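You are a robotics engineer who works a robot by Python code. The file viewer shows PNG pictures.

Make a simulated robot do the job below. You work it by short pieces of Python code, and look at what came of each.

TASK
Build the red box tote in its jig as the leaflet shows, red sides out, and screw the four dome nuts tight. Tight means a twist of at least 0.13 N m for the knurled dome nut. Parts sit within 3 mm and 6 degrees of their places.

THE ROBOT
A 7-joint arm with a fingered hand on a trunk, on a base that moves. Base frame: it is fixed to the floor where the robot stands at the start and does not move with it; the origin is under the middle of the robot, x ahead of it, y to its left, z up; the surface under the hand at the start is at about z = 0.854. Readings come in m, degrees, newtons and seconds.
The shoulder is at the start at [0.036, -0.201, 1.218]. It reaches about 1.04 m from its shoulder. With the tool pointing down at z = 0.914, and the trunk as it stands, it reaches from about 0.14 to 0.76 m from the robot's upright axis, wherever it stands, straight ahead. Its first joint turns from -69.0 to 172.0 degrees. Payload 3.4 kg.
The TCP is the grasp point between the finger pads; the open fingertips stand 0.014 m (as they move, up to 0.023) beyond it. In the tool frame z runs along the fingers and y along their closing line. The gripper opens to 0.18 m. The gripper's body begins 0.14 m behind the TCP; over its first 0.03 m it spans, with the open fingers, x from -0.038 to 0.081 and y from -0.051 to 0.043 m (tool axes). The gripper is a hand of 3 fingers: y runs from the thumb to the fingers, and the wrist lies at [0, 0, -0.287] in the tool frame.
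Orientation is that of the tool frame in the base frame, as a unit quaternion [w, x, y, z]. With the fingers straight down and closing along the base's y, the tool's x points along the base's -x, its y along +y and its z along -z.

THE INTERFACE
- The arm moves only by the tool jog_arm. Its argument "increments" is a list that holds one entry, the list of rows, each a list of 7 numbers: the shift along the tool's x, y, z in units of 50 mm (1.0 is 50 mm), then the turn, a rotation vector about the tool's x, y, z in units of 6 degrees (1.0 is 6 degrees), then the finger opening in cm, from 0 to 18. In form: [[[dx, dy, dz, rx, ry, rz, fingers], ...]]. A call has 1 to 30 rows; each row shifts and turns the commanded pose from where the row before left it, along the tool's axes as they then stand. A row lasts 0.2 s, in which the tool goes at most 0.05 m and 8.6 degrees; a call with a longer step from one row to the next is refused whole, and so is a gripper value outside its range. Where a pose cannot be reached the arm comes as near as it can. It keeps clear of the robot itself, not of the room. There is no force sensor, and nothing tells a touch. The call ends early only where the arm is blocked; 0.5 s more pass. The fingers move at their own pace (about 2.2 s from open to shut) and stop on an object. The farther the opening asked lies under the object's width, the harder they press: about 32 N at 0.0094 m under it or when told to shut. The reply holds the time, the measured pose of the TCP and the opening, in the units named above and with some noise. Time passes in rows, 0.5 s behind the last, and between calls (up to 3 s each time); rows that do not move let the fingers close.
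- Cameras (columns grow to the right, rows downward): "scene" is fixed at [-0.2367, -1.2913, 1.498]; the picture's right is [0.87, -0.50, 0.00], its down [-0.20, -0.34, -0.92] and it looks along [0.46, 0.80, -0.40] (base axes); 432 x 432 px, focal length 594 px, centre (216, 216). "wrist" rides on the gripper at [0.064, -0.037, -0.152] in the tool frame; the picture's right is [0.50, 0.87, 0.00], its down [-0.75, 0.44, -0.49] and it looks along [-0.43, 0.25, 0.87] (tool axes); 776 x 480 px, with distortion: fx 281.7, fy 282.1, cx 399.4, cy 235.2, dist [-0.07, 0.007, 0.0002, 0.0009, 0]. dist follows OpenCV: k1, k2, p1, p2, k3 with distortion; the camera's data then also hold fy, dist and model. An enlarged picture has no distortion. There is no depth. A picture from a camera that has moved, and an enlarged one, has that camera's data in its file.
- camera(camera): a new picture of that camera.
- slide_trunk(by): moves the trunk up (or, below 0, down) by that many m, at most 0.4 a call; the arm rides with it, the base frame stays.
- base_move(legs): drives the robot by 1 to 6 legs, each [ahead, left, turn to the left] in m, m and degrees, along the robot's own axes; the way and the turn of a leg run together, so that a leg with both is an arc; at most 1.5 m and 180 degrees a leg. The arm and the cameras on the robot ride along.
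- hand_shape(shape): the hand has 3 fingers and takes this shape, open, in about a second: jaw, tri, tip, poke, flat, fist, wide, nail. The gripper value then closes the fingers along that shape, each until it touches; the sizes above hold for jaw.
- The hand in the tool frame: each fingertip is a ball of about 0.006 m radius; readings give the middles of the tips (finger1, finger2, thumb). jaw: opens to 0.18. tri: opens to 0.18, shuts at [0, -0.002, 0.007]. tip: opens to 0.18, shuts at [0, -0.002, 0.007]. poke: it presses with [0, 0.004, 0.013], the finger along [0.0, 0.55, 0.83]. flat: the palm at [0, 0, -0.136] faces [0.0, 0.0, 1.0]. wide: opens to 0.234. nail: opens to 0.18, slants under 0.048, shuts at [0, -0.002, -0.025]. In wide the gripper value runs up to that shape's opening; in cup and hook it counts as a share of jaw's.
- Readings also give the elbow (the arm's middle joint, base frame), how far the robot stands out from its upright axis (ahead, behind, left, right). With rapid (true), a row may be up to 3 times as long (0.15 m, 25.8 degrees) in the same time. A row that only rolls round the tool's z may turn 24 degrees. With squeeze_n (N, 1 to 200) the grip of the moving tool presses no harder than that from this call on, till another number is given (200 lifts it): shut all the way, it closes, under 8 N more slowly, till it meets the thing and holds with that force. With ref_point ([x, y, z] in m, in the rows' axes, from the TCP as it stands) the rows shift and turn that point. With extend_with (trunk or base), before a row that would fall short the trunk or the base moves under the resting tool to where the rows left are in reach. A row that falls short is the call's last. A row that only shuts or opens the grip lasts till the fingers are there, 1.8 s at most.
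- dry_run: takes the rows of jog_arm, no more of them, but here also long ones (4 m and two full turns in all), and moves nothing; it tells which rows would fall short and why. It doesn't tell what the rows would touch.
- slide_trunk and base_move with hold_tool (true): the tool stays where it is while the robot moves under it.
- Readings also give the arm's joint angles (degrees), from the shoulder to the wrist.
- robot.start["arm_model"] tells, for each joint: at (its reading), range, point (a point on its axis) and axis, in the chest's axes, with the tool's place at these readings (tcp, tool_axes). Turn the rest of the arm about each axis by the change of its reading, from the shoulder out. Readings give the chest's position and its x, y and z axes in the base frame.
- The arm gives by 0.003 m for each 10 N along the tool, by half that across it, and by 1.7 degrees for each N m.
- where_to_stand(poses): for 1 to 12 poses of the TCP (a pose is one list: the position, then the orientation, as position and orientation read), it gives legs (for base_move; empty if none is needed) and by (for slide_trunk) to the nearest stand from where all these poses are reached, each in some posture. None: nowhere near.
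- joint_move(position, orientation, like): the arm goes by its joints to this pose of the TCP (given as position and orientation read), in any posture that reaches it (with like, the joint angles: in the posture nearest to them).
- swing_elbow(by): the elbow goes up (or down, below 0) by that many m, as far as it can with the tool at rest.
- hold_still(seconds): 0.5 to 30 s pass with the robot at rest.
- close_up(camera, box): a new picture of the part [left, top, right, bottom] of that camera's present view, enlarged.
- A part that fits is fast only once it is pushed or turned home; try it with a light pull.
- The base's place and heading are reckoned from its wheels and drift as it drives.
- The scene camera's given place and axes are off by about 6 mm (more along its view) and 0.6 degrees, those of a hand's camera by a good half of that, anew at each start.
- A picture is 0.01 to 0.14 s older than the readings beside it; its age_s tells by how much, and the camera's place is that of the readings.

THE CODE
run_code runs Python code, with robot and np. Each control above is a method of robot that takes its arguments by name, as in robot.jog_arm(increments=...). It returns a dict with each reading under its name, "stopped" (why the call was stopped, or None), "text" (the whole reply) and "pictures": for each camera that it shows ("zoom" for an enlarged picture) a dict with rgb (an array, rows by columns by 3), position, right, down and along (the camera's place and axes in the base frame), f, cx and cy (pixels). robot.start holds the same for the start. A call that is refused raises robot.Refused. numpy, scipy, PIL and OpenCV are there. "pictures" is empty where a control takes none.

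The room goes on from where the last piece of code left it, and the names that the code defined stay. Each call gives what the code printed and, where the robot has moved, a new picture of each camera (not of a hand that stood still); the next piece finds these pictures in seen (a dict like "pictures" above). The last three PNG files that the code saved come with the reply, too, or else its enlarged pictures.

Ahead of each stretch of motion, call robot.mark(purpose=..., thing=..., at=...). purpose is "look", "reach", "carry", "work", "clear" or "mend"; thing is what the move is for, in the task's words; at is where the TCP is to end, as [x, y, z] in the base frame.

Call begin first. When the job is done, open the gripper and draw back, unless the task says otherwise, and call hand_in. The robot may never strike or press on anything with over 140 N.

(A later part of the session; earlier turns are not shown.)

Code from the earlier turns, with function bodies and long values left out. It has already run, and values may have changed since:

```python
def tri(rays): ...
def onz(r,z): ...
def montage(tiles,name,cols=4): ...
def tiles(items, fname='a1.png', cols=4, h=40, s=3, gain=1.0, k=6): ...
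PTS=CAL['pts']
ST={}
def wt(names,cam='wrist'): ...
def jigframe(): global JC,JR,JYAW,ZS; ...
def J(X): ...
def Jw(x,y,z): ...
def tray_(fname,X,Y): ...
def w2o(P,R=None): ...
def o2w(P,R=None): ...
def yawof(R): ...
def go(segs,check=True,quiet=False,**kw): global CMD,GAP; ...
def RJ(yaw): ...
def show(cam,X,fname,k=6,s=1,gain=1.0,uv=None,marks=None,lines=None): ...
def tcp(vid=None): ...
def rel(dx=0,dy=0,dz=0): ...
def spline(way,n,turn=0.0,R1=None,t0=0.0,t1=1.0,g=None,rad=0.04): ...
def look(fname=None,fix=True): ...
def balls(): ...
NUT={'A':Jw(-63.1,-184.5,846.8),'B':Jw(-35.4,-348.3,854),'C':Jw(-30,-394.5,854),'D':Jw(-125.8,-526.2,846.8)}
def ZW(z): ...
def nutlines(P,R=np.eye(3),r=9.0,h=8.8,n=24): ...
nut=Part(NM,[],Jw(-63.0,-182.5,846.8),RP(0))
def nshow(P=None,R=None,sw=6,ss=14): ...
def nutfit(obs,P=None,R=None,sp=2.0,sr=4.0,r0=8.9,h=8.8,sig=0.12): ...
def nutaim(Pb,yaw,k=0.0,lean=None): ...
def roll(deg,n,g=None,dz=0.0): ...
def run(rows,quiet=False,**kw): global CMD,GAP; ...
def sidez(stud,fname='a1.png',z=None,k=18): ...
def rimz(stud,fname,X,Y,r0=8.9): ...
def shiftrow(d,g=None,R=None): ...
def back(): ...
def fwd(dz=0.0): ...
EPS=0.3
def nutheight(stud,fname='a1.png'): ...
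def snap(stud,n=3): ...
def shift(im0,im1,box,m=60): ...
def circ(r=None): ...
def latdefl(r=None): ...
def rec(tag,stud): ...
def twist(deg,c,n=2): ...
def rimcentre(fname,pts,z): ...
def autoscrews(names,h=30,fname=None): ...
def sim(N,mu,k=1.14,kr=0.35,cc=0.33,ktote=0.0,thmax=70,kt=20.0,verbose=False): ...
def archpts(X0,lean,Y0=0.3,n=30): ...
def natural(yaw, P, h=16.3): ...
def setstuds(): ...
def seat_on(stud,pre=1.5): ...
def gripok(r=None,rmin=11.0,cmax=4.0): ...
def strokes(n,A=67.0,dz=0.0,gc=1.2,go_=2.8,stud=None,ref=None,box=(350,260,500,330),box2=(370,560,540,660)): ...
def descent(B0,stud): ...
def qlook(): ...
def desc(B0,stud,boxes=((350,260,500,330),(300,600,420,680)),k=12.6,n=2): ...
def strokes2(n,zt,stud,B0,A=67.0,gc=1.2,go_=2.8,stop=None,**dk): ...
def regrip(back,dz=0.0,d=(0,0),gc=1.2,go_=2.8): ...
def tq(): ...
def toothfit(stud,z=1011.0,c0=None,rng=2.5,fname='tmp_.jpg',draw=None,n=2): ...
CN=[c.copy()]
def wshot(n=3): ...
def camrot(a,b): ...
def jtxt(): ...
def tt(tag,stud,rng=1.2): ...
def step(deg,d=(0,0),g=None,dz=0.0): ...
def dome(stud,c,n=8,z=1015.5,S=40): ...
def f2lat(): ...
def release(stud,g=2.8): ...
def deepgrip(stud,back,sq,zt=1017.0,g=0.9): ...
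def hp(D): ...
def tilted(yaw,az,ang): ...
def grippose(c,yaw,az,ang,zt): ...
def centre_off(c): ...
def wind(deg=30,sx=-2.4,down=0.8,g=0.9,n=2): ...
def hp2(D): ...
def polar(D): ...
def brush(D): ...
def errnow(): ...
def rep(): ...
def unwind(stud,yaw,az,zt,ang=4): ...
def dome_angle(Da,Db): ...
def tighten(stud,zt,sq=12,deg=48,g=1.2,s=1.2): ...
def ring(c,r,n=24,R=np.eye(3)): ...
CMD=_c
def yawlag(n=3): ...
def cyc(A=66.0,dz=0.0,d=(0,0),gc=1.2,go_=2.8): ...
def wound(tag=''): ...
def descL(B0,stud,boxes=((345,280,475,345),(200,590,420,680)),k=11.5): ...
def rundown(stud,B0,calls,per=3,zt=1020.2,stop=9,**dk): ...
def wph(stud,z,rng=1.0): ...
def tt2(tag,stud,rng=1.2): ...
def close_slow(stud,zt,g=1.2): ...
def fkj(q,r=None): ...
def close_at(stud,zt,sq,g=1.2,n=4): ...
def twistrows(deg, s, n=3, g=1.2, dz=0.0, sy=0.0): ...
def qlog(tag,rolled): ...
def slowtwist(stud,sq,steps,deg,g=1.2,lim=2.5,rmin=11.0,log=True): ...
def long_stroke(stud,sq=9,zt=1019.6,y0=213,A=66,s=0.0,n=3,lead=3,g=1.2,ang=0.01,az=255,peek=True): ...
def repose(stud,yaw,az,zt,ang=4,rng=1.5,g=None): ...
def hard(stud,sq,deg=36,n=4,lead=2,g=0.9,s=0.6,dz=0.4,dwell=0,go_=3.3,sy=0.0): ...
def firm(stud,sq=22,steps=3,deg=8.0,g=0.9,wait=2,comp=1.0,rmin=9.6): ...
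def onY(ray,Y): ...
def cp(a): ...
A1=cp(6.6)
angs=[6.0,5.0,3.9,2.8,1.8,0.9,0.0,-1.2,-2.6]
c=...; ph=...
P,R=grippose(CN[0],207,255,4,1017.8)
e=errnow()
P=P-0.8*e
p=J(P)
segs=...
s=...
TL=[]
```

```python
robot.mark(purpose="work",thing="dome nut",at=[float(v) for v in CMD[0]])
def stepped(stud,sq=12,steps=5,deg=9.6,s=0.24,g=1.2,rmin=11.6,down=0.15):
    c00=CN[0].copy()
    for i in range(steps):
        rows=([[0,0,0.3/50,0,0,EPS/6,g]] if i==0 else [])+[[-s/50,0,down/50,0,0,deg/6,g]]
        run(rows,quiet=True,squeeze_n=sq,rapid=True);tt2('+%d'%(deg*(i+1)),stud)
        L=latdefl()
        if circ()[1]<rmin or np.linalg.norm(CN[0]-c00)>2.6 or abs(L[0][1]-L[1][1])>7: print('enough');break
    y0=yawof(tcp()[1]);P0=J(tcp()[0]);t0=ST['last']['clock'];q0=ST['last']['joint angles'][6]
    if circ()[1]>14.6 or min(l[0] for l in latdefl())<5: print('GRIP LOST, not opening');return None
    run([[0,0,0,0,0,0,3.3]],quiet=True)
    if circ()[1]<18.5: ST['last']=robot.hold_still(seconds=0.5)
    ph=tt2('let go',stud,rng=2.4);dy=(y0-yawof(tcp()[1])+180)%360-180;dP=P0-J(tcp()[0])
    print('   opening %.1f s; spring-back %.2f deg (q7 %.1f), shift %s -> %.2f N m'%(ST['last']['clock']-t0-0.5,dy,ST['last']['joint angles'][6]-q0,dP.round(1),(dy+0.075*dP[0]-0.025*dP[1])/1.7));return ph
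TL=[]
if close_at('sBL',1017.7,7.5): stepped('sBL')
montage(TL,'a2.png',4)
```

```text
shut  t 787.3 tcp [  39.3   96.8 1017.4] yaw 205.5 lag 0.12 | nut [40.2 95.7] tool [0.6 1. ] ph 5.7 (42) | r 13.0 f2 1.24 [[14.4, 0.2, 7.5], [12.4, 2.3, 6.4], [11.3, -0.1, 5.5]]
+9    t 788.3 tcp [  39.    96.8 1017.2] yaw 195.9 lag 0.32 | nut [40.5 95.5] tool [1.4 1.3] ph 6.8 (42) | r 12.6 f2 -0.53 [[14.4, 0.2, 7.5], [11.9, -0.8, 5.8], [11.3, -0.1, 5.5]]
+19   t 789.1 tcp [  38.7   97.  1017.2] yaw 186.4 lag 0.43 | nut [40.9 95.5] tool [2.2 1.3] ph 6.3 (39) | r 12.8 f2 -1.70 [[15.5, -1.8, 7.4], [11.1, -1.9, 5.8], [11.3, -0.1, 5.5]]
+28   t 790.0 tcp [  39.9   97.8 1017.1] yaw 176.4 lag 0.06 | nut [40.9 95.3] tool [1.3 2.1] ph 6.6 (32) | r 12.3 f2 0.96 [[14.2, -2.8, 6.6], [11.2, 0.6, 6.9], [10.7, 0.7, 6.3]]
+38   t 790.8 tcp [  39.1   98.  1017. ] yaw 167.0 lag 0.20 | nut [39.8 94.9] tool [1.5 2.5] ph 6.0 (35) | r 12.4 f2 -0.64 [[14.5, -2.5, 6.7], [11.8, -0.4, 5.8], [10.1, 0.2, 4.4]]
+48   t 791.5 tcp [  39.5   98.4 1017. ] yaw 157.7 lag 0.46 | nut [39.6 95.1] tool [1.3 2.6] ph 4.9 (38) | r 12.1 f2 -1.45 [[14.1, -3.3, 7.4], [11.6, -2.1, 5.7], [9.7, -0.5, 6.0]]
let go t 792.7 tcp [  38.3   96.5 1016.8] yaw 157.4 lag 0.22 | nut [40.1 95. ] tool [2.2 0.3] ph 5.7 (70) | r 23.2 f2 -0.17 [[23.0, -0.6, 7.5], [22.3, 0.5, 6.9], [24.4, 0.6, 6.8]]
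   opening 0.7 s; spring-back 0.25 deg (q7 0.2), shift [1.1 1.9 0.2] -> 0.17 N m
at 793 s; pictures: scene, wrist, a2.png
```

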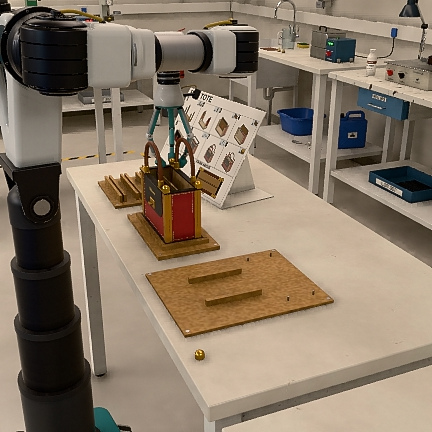

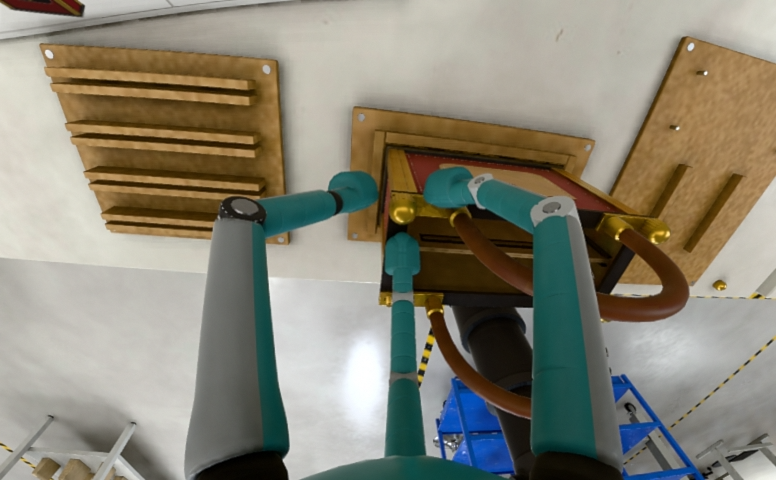

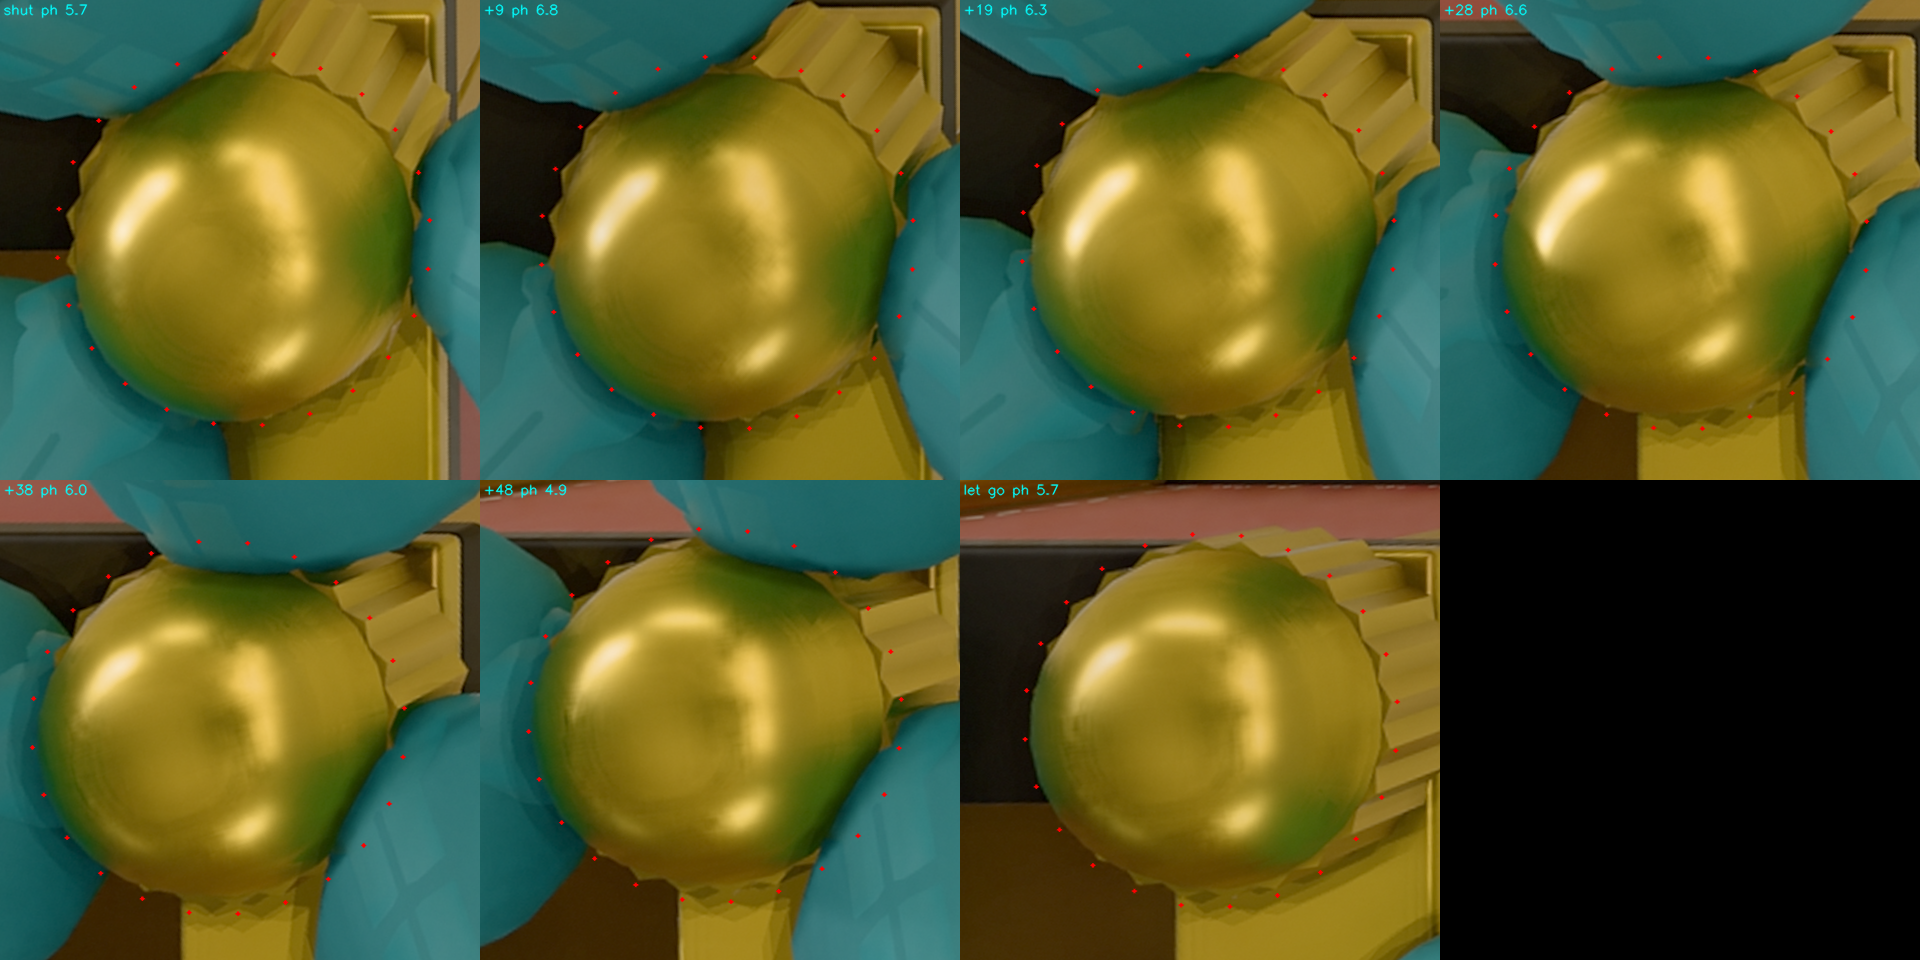

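```python
YD=130.0
G=natural(YD,NUT['D']);g=J(G)
robot.mark(purpose='reach',thing='dome nut',at=w2o(G).tolist())
H=Jw(g[0]-1.5,g[1]-1.3,890)
segs=[dict(P=rel(0.5,0.7,9),n=1,ease=False),dict(P=rel(1.5,3,28),n=1,ease=False)]
_c=[CMD[0].copy(),CMD[1].copy()];CMD=[w2o(rel(1.5,3,28)),CMD[1]]
segs+=spline([Jw(40,104,1158),Jw(-35,-150,1150),Jw(g[0]-1.5,g[1]-1.3,1000),H],26,R1=RJ(YD),t0=0.25,t1=0.8,g=lambda i:3.3 if i<5 else 2.7,rad=0.06)
CMD=_c
for s in segs: print(J(s['P']).round(0),end=' ')
r=go(segs,squeeze_n=8)
look()
show('wrist',NUT['D']+[0,0,0.008],'a2.png',k=7,s=1.5,gain=1.3,lines=nutlines(NUT['D'])[24:])
show('scene',Jw(0,0,955),'a1.png',k=3.2,s=2,gain=1.3)
tiles(wt(['sFL'],'scene'),'a3.png',cols=1,h=60,s=4,gain=1.2)
```

```text
[  36.   96. 1027.] [  37.   99. 1046.] [  38.   99. 1053.] [  38.  100. 1071.] [  39.  101. 1100.] [  37.   93. 1137.] [  28.   63. 1155.] [  17.   27. 1156.] [   7.   -9. 1154.] [  -4.  -45. 1153.] [ -15.  -81. 1152.] [ -25. -117. 1150.] [ -35. -153. 1144.] [ -44. -188. 1134.] [ -53. -222. 1121.] [ -61. -257. 1107.] [ -69. -291. 1094.] [ -78. -325. 1080.] [ -86. -359. 1067.] [ -95. -393. 1053.] [-103. -427. 1039.] [-111. -461. 1026.] [-119. -494. 1009.] [-125. -518.  981.] [-127. -526.  945.] [-127. -526.  916.] [-127. -526.  898.] [-127. -526.  890.] NOT MOVED: would fall short: row 19, 20, 21 (row 19: joint 4 at its end (1 is at the shoulder); short by 0.01 m and 1.0 degrees; another posture of the arm reaches the last pose; with extend_with the robot looks for a place from which the rows are in reach)
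fingertips at the last pose, as now bent (base frame): [[0.181, -0.543, 0.881], [0.16, -0.51, 0.881], [0.199, -0.508, 0.881]]
rFL area ratio 0.05 dropped; w343 corr [ 1.57  0.49  1.39  0.04 -0.04  0.02] {'tFR': [0.3, 0.2], 'tBL': [0.0, -0.1], 'jBR': [-0.6, -0.0], 'jFL': [0.1, -0.1], 'rFR': [0.4, 0.0], 'rBR': [0.1, -0.3], 'jBL': [-0.1, 0.3], 'rBL': [-0.3, -0.1]} 
  tcp [  38.3   96.5 1016.8] yaw 157.44 tilt [-0.86 -3.82] | cmd [  35.9   95.5 1017.6] 157.22 [-1.03 -3.86]
at 793 s; pictures: scene, wrist, a2.png, a1.png, a3.png
```

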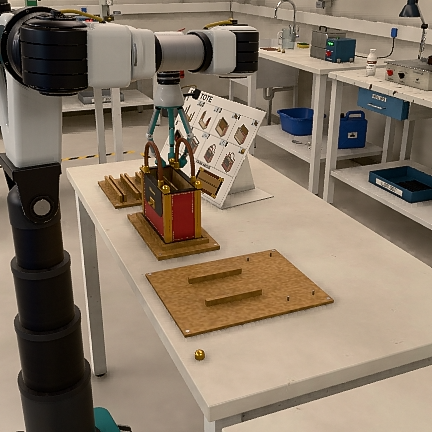

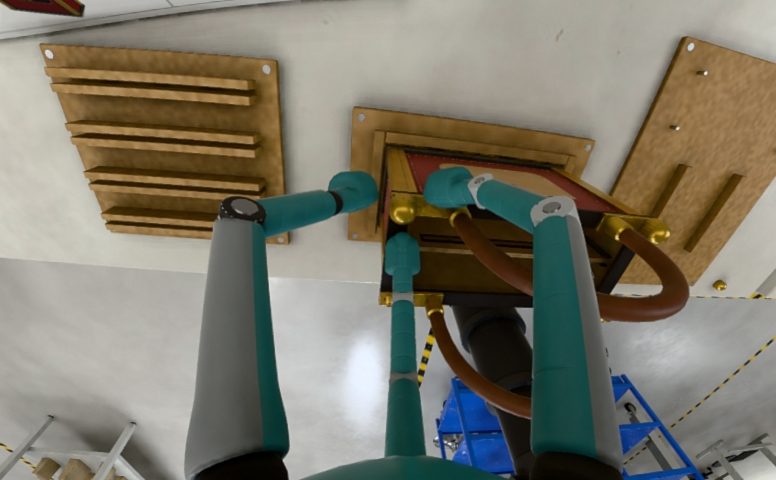

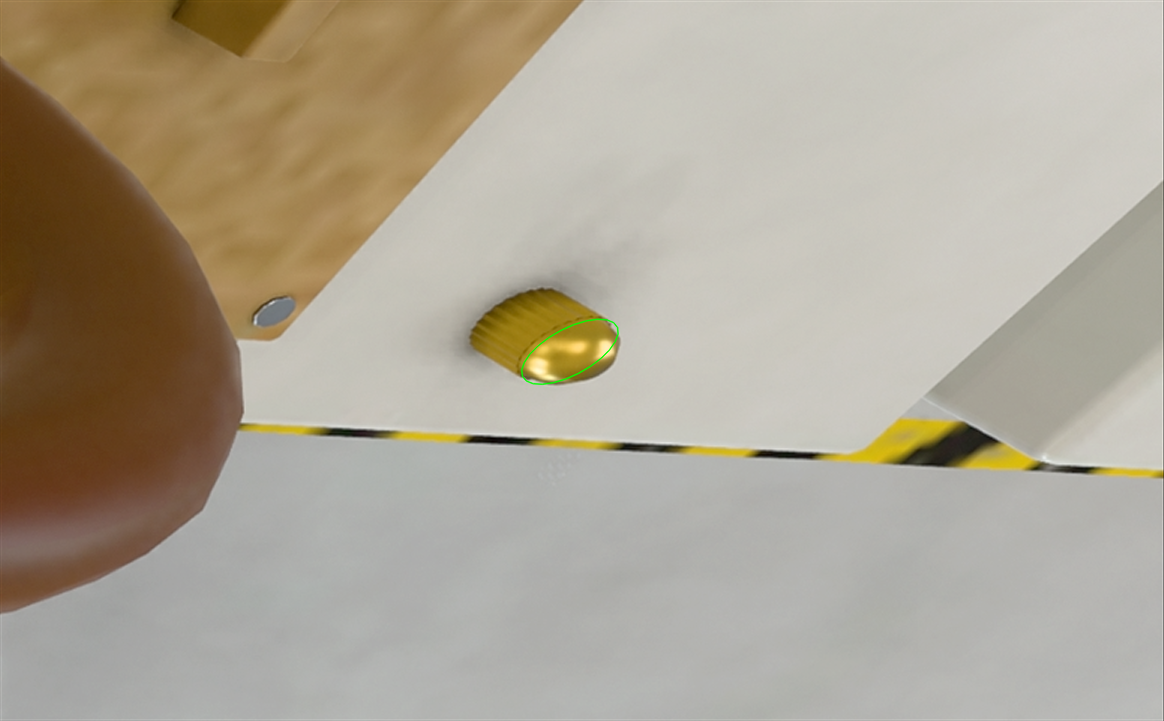

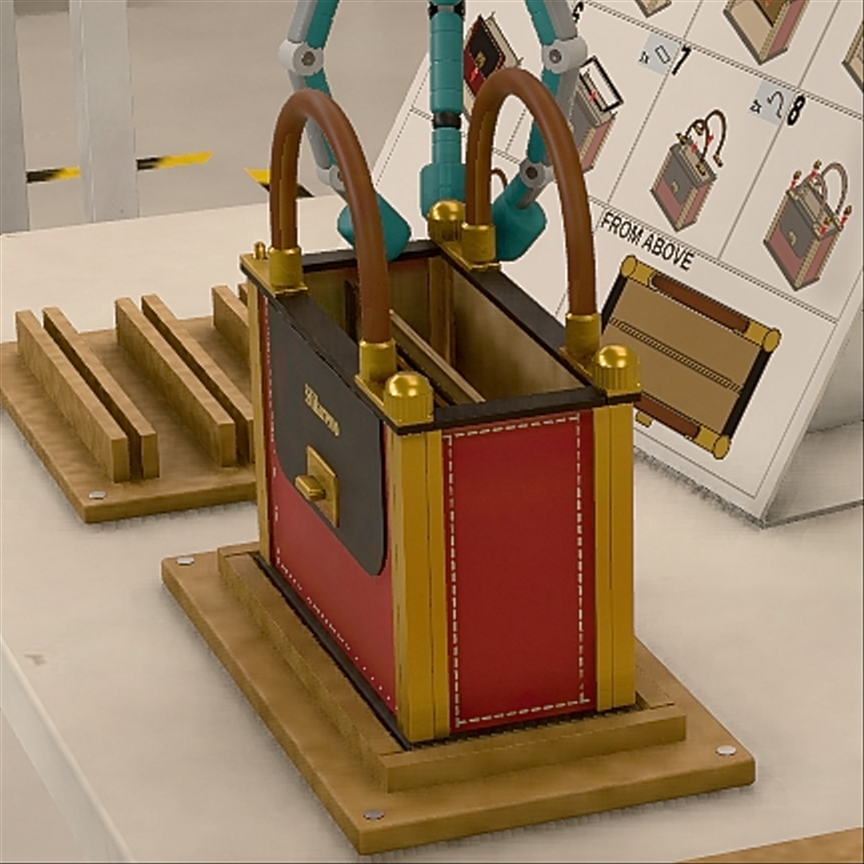

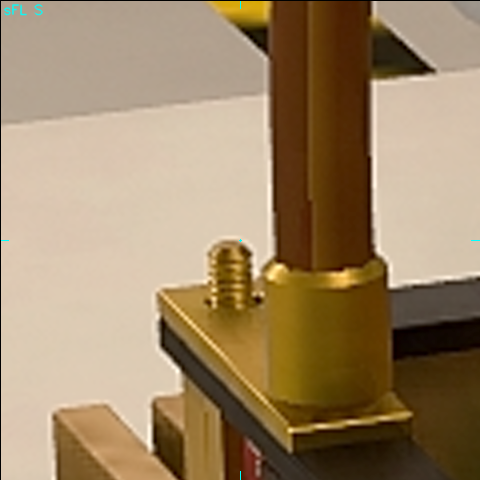

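```python
def toD(mid):
    global CMD
    segs=[dict(P=rel(0.5,0.7,9),n=1,ease=False),dict(P=rel(1.5,3,28),n=1,ease=False)]
    _c=[CMD[0].copy(),CMD[1].copy()];CMD=[w2o(rel(1.5,3,28)),CMD[1]]
    segs+=spline([Jw(40,104,1158),Jw(0,-140,1150),Jw(*mid),Jw(g[0]-1.5,g[1]-1.3,945),H],26,R1=RJ(YD),t0=0.25,t1=0.8,g=lambda i:3.3 if i<5 else 2.7,rad=0.06)
    CMD=_c;return segs
for mid in [(-55,-400,1010),(-30,-420,990)]:
    segs=toD(mid);r=go(segs,squeeze_n=8)
    if r is not None: break
for s in segs: print(J(s['P']).round(0),end=' ')
look()
show('wrist',NUT['D']+[0,0,0.008],'a2.png',k=7,s=1.5,gain=1.3,lines=nutlines(NUT['D'])[24:])
show('scene',Jw(0,0,955),'a1.png',k=3.2,s=2,gain=1.3)
```

```text
t 799.6 jig [-124.5 -525.8  887.9] yaw 130.0 err mm [ 2.7  0.3 -2.1] err deg [-0.08 -0.21  0.  ] gap 0.028 q [69.5, 102.0, -109.9, 133.3, -117.5, 58.8, 5.7] 
   tips [[17.7, 10.3, 7.2], [-17.5, 10.0, 6.8], [-0.2, -19.6, 7.1]] base [-0.0031, -0.1417, -0.2] chest [0.0024, -0.1499, 1.3692]
[  36.   96. 1027.] [  37.   99. 1046.] [  38.   99. 1053.] [  38.  100. 1071.] [  39.  101. 1099.] [  38.   95. 1134.] [  34.   66. 1154.] [  28.   30. 1156.] [  22.   -6. 1154.] [  16.  -42. 1153.] [  10.  -78. 1152.] [   4. -114. 1149.] [  -2. -149. 1140.] [  -9. -182. 1127.] [ -16. -214. 1110.] [ -22. -245. 1093.] [ -29. -277. 1076.] [ -36. -308. 1059.] [ -42. -340. 1042.] [ -50. -371. 1026.] [ -60. -402. 1009.] [ -74. -432.  993.] [ -90. -461.  978.] [-106. -490.  963.] [-120. -514.  940.] [-126. -525.  915.] [-127. -526.  897.] [-127. -526.  890.] w344 corr [ 0.87  0.56  1.    0.06 -0.02 -0.04] {'tFL': [-0.1, 0.0]} 
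  tcp [-123.7 -525.5  888.5] yaw 129.94 tilt [ 0.38 -0.06] | cmd [-127.1 -526.1  890. ] 130.0 [0. 0.]
at 800 s; pictures: scene, wrist, a2.png, a1.png
```

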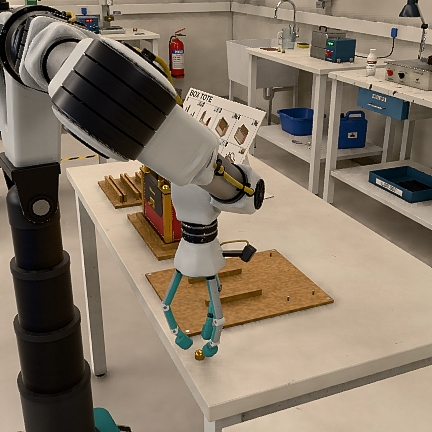

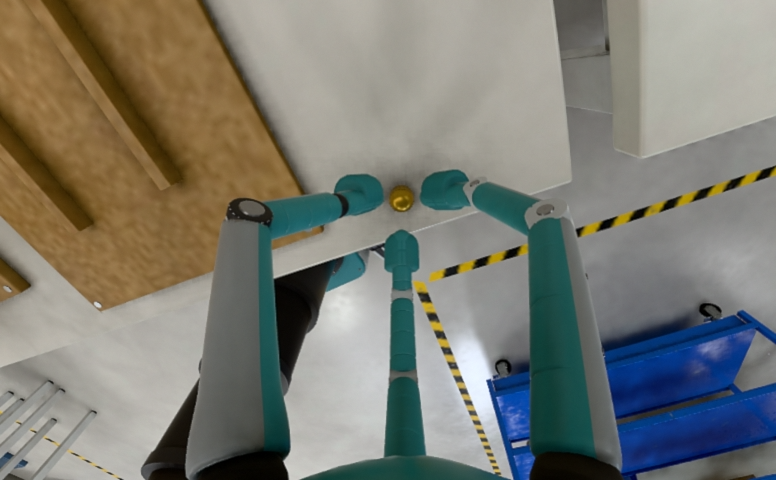

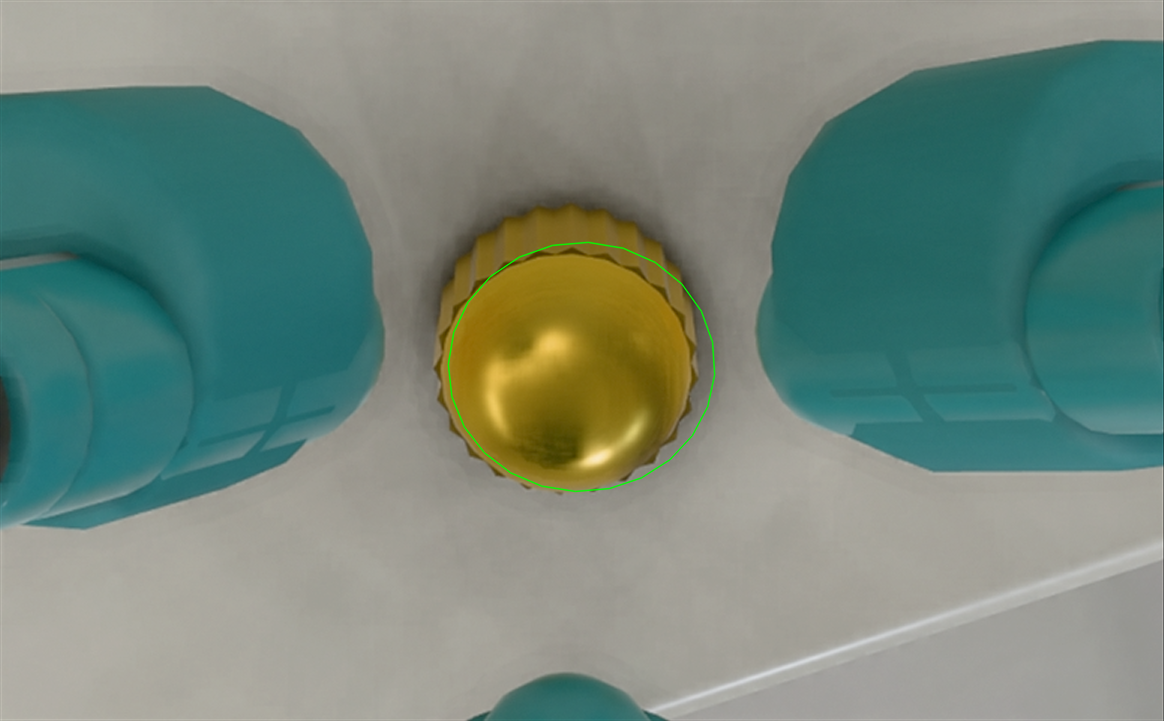

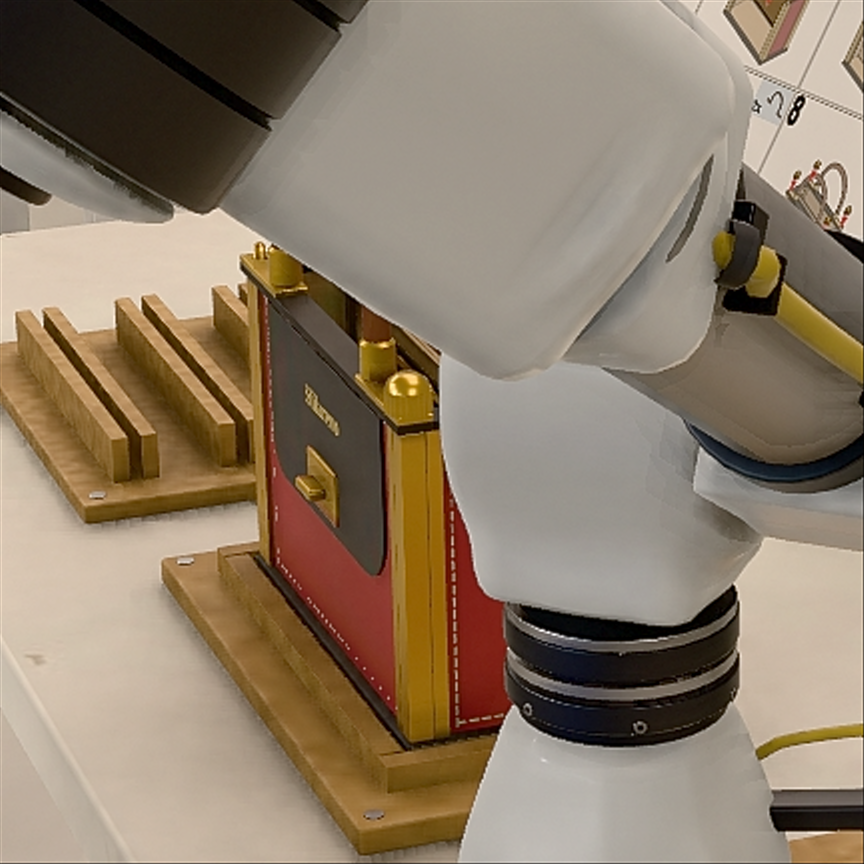

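```python
pts=[(437,365),(440,398),(451,429),(472,456),(499,477),(698,374),(694,407),(679,437),(656,463),(696,341),(686,310),(667,283),(640,262),(608,251),(573,248),(539,251),(506,263)]
c,ph=rimcentre('a2.png',pts,855.6)
off=centre_off(c);dz=863.6-J(tcp()[0])[2];print(off,dz)
r=go([dict(P=rel(off[0],off[1],dz*0.55),n=2,ease=False),dict(P=rel(off[0],off[1],dz*0.87),n=1,ease=False),dict(P=rel(off[0],off[1],dz),n=1,ease=False),dict(n=1,g=2.2)],quiet=True)
qlook();print(J(tcp()[0]).round(1),latdefl())
show('scene',NUT['D']+[0,0,0.008],'a1.png',k=10,s=2,gain=1.3,marks=balls())
show('wrist',NUT['D']+[0,0,0.008],'a2.png',k=8,s=1.3,gain=1.3)
```

```text
centre [-125.75 -525.31    8.94] rms 0.10 tooth phase 7.9 [5.9 6.4 6.7 7.4 7.8 9.  8.3 7.7 6.8 9.5 9.4 9.  8.7 8.  7.9 7.6 7.8]
[-1.9544  1.5957] -24.91513519282887
[-124.7 -523.3  863.2] [[18.4, -0.5, 7.1], [17.5, -0.4, 7.1], [18.3, 0.3, 8.3]]
at 802 s; pictures: scene, wrist, a1.png, a2.png
```

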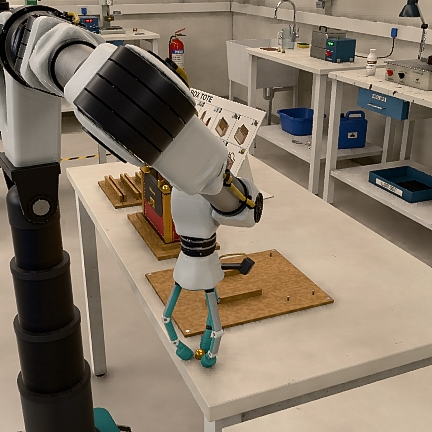

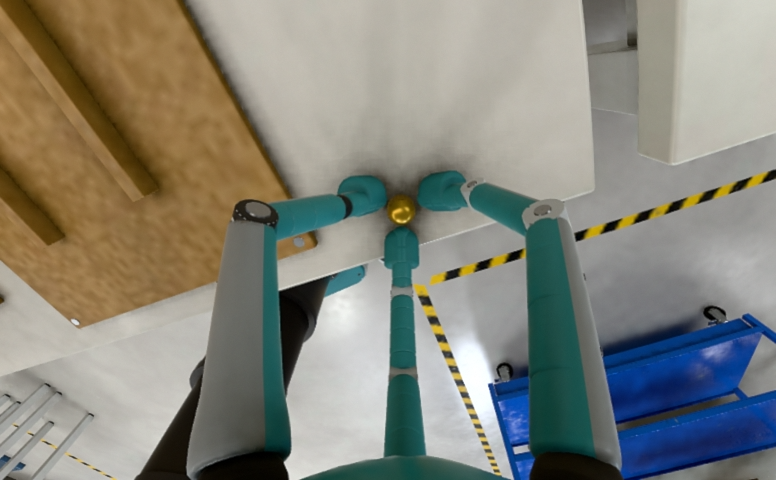

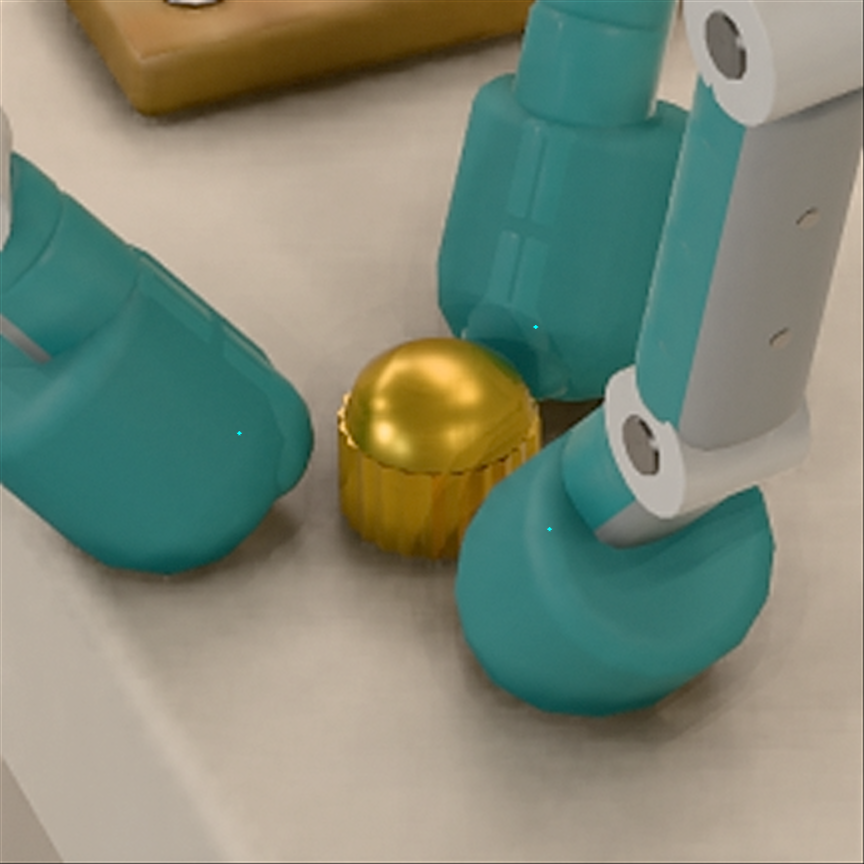

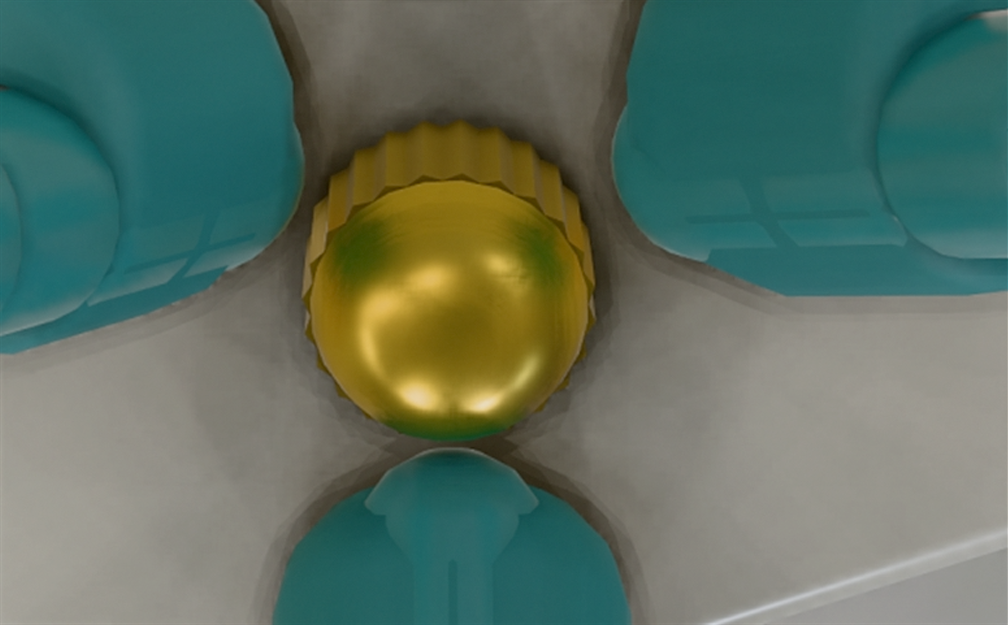

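```python
r=run(roll(EPS,1,1.2,dz=0.4)+roll(EPS*3,3,1.2),squeeze_n=8)
look();print(circ(),latdefl())
Pm,Rm=tcp();nut.P=Pm+Rm@np.array([0.95,1.0,17.0])/1000;nut.R=np.eye(3);nut.attach()
show('wrist',nut.P+[0,0,0.007],'a2.png',k=9,s=1.2,gain=1.3,lines=nutlines(nut.P,nut.R))
show('scene',NUT['D']+[0,0,0.008],'a1.png',k=10,s=1.6,gain=1.3)
```

```text
t 802.8 jig [-125.  -523.3  863. ] yaw 128.98 err mm [ 4.1  1.3 -1.7] err deg [ 0.08 -0.4   0.18] gap 0.0159 q [67.7, 98.4, -112.3, 130.9, -120.7, 55.5, 9.7] 
   tips [[11.7, 7.2, 7.0], [-10.8, 7.1, 7.7], [-0.6, -12.5, 7.2]] base [-0.0031, -0.1417, -0.2] chest [0.0024, -0.1497, 1.3692]
w346 corr [ 0.98  0.06  0.01  0.   -0.02 -0.04] {'tFL': [-0.1, -0.1]} 
  tcp [-124.1 -522.9  862.9] yaw 129.11 tilt [0.36 0.08] | cmd [-129.1 -524.5  864.7] 128.8 [0. 0.]
(array([0.4795, 0.5159]), np.float64(13.060541951564556)) [[13.7, 0.4, 7.0], [12.9, -0.7, 7.7], [12.5, -0.6, 7.2]]
at 803 s; pictures: scene, wrist, a2.png, a1.png
```

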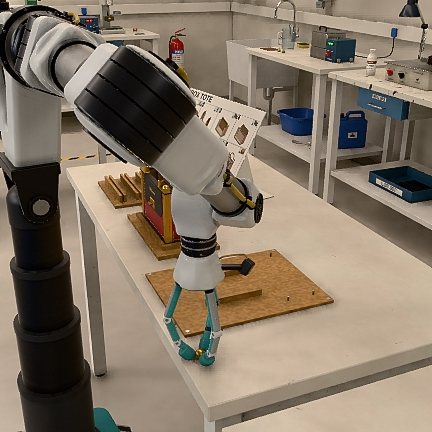

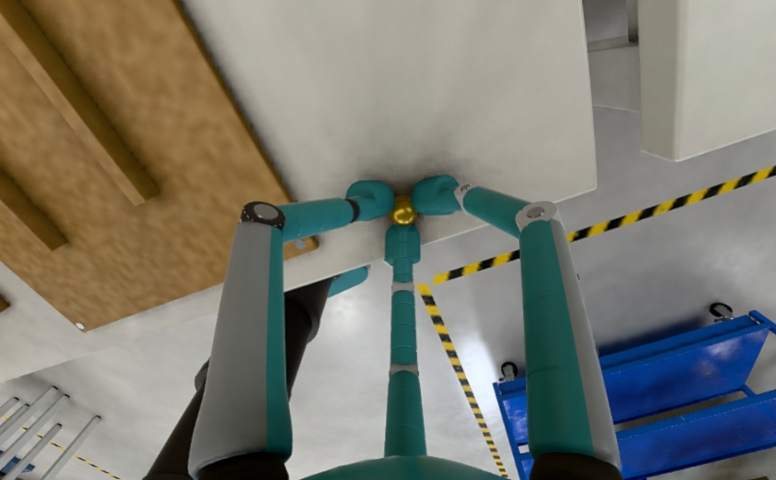

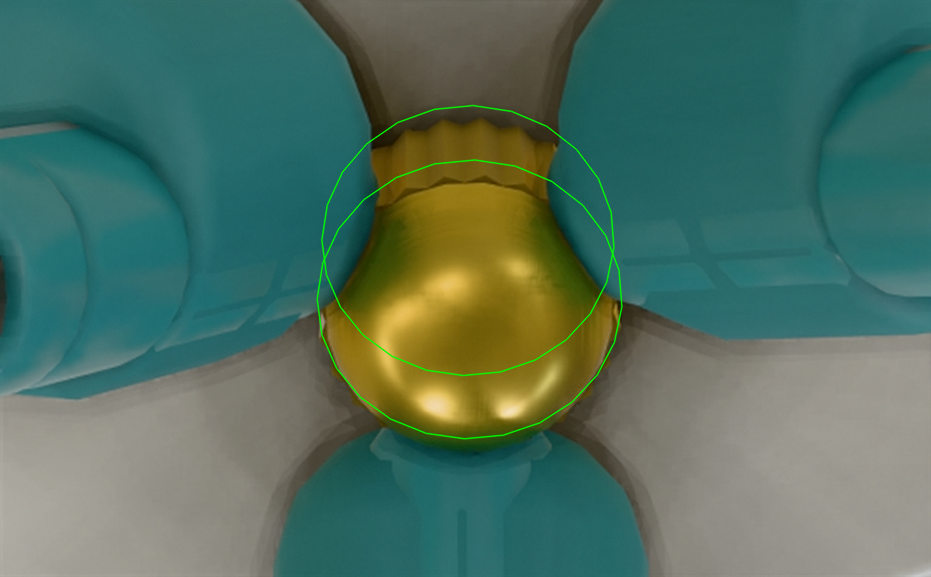

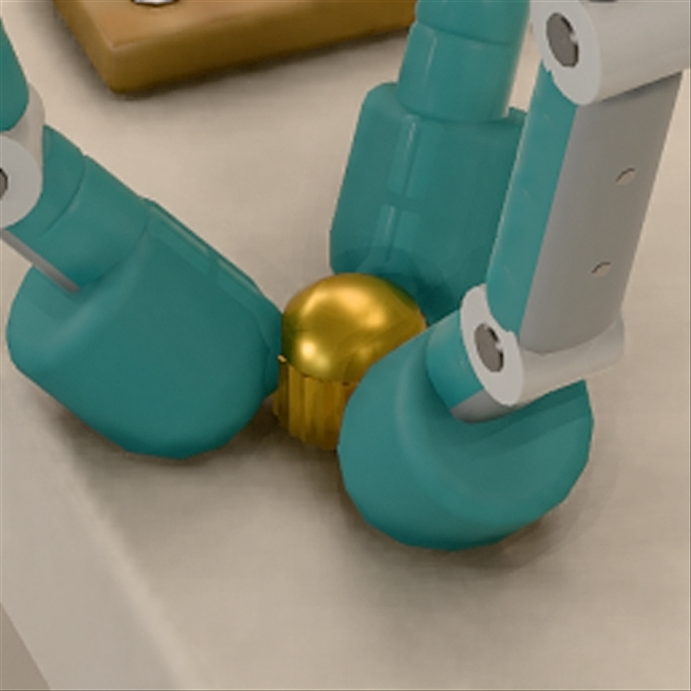

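```python
Pm,Rm=tcp();nut.P=Pm+Rm@np.array([0.0,1.6,17.0])/1000;nut.R=np.eye(3);nut.attach()
PTS['sFL']=Jw(-41.8,95.0,1009.1);PTS['sBL']=Jw(40.1,95.0,1009.1)
A=nutaim(Jw(-41.8,97.5,1052),211,k=0)
A['P']=A['P']+JR@np.array([-1.5,-1.5,0.7])/1000
a=J(A['P']);print(a.round(1))
robot.mark(purpose='carry',thing='dome nut',at=w2o(A['P']-[0,0,0.047]).tolist())
def toFL(mid,top):
    global CMD
    segs=[dict(P=rel(0,0,8),n=1,ease=False),dict(P=rel(0,0,24),n=1,ease=False)]
    _c=[CMD[0].copy(),CMD[1].copy()];CMD=[w2o(rel(0,0,24)),CMD[1]]
    y0=yawof(o2w(*CMD)[1])-JYAW
    segs+=spline([rel(0,0,50),Jw(*mid),Jw(*top),Jw(a[0],a[1]+8,1152),A['P']],28,turn=211-y0,R1=A['R'],t0=0.1,t1=0.72,rad=0.07)
    CMD=_c;return segs
for mid,top in [((-55,-400,1010),(-25,-140,1152)),((-35,-410,1000),(-5,-140,1152))]:
    segs=toFL(mid,top);r=go(segs)
    if r is not None: break
for s in segs: print(J(s['P']).round(0),end=' ')
look();nut.follow()
show('wrist',nut.P+[0,0,0.007],'a2.png',k=12,s=1.5,gain=1.4)
show('scene',nut.P+[0,0,0.003],'a1.png',k=14,s=2,gain=1.3)
tiles(wt(['sFL'])+wt(['sFL'],'scene'),'a3.png',cols=2,h=60,s=3,gain=1.2)
```

```text
[ -44.1   97.4 1069.7]
t 810.2 jig [ -42.8   98.6 1069.6] yaw -149.07 err mm [ 1.3  1.2 -0.1] err deg [ 0.47  0.04 -0.07] gap 0.0154 q [89.8, -7.3, -90.9, 87.3, -90.5, 88.8, -19.1] 
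   tips [[12.8, 6.2, 5.5], [-9.7, 6.3, 5.6], [-0.4, -12.7, 7.2]] base [-0.0031, -0.1417, -0.2] chest [0.0053, -0.1426, 1.3665]
[-129. -525.  873.] [-129. -525.  889.] [-129. -525.  895.] [-128. -523.  910.] [-123. -514.  932.] [-111. -494.  954.] [ -97. -470.  970.] [ -82. -446.  984.] [ -70. -420.  998.] [ -60. -394. 1013.] [ -53. -367. 1028.] [ -48. -339. 1043.] [ -45. -311. 1059.] [ -42. -283. 1074.] [ -38. -255. 1089.] [ -35. -228. 1104.] [ -32. -200. 1119.] [ -29. -171. 1133.] [ -28. -141. 1143.] [ -28. -109. 1149.] [ -30.  -78. 1152.] [ -32.  -46. 1152.] [ -35.  -14. 1152.] [ -37.   18. 1152.] [ -40.   49. 1151.] [ -42.   79. 1141.] [ -44.   97. 1116.] [ -44.   99. 1091.] [ -44.   98. 1076.] [ -44.   97. 1070.] w347 corr [ 0.05 -0.77  0.16 -0.03  0.01 -0.03] {'tFL': [-0.3, -0.1], 'tFR': [-0.0, 0.3], 'tBL': [0.2, -0.1], 'tBR': [0.1, -0.4], 'jFL': [-0.5, -0.3], 'rFR': [0.1, 0.1], 'jBL': [0.5, 0.6]} 
  tcp [ -41.8   99.2 1068.8] yaw -149.16 tilt [0.02 0.36] | cmd [ -44.1   97.4 1069.7] -149.0 [-0.  0.]
at 810 s; pictures: scene, wrist, a2.png, a1.png, a3.png
```

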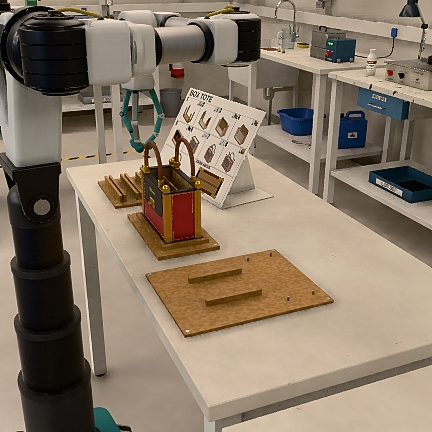

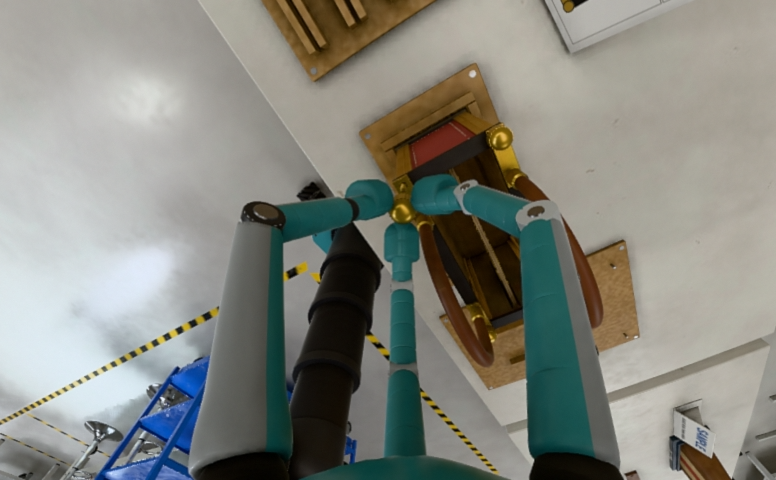

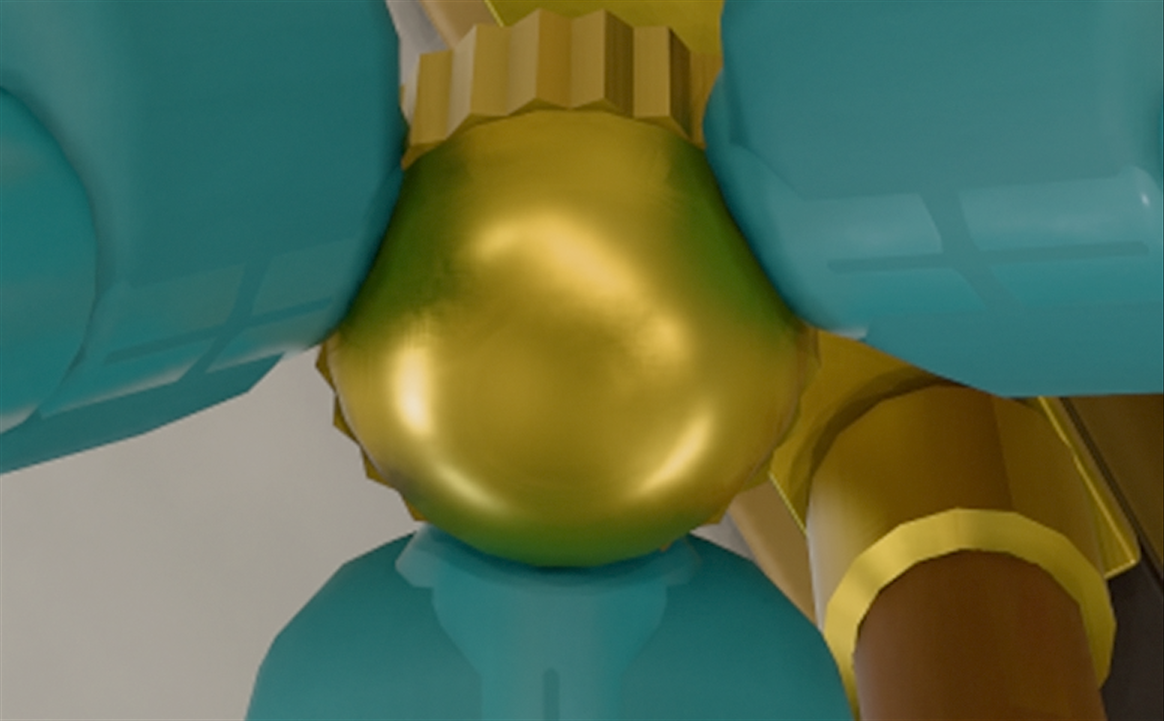

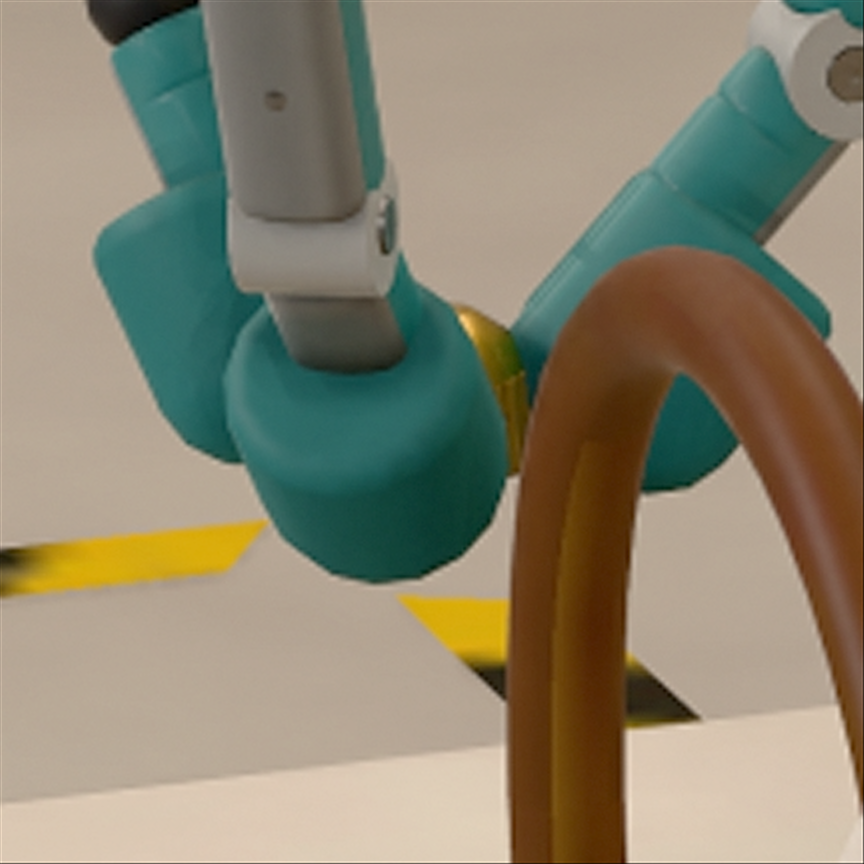

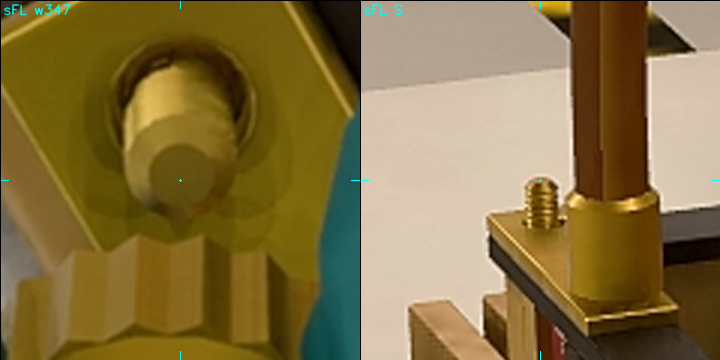

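```python
X,e_=tri([tray_('a3.png',180,175),tray_('a3.png',541,181)]);X2=onz(tray_('a3.png',180,175),ZW(1009.1));print(J(X).round(2),J(X2).round(2))
PTS['sFL']=X2
ob=[('a2.png',x,y,'t') for x,y in [(315,364),(333,423),(367,477),(413,520),(719,524),(767,479),(820,364),(472,114),(536,98),(604,100),(668,118),(412,144)]]
ob+=[('a2.png',x,y,'b') for x,y in [(420,54),(475,24),(540,8),(604,9),(668,26)]]
nutfit(ob,sr=3.0,sp=1.5,r0=9.0);nut.attach()
show('scene',nut.P+[0,0,0.003],'a1.png',k=18,s=2,gain=1.3,lines=nutlines(nut.P,nut.R))
show('wrist',nut.P+[0,0,0.007],'a2.png',k=11,s=1.4,gain=1.4,lines=nutlines(nut.P,nut.R))
```

```text
[ -41.67   95.13 1008.9 ] [ -41.69   95.2  1009.1 ]
res [-0.3 -0.3 -0.   0.4  0.6 -0.1 -0.3 -0.   0.3  0.  -0.3  0.2  0.1  0.2  0.2  0.1  0. ] 
 nut bottom [ -40.46   99.38 1051.88] axis lean deg [-1.1  0.8] sd [0.14 0.18 0.54 0.75 1.07]
 in tool [ 1.16  0.62 16.96]
at 810 s; pictures: a1.png, a2.png
```

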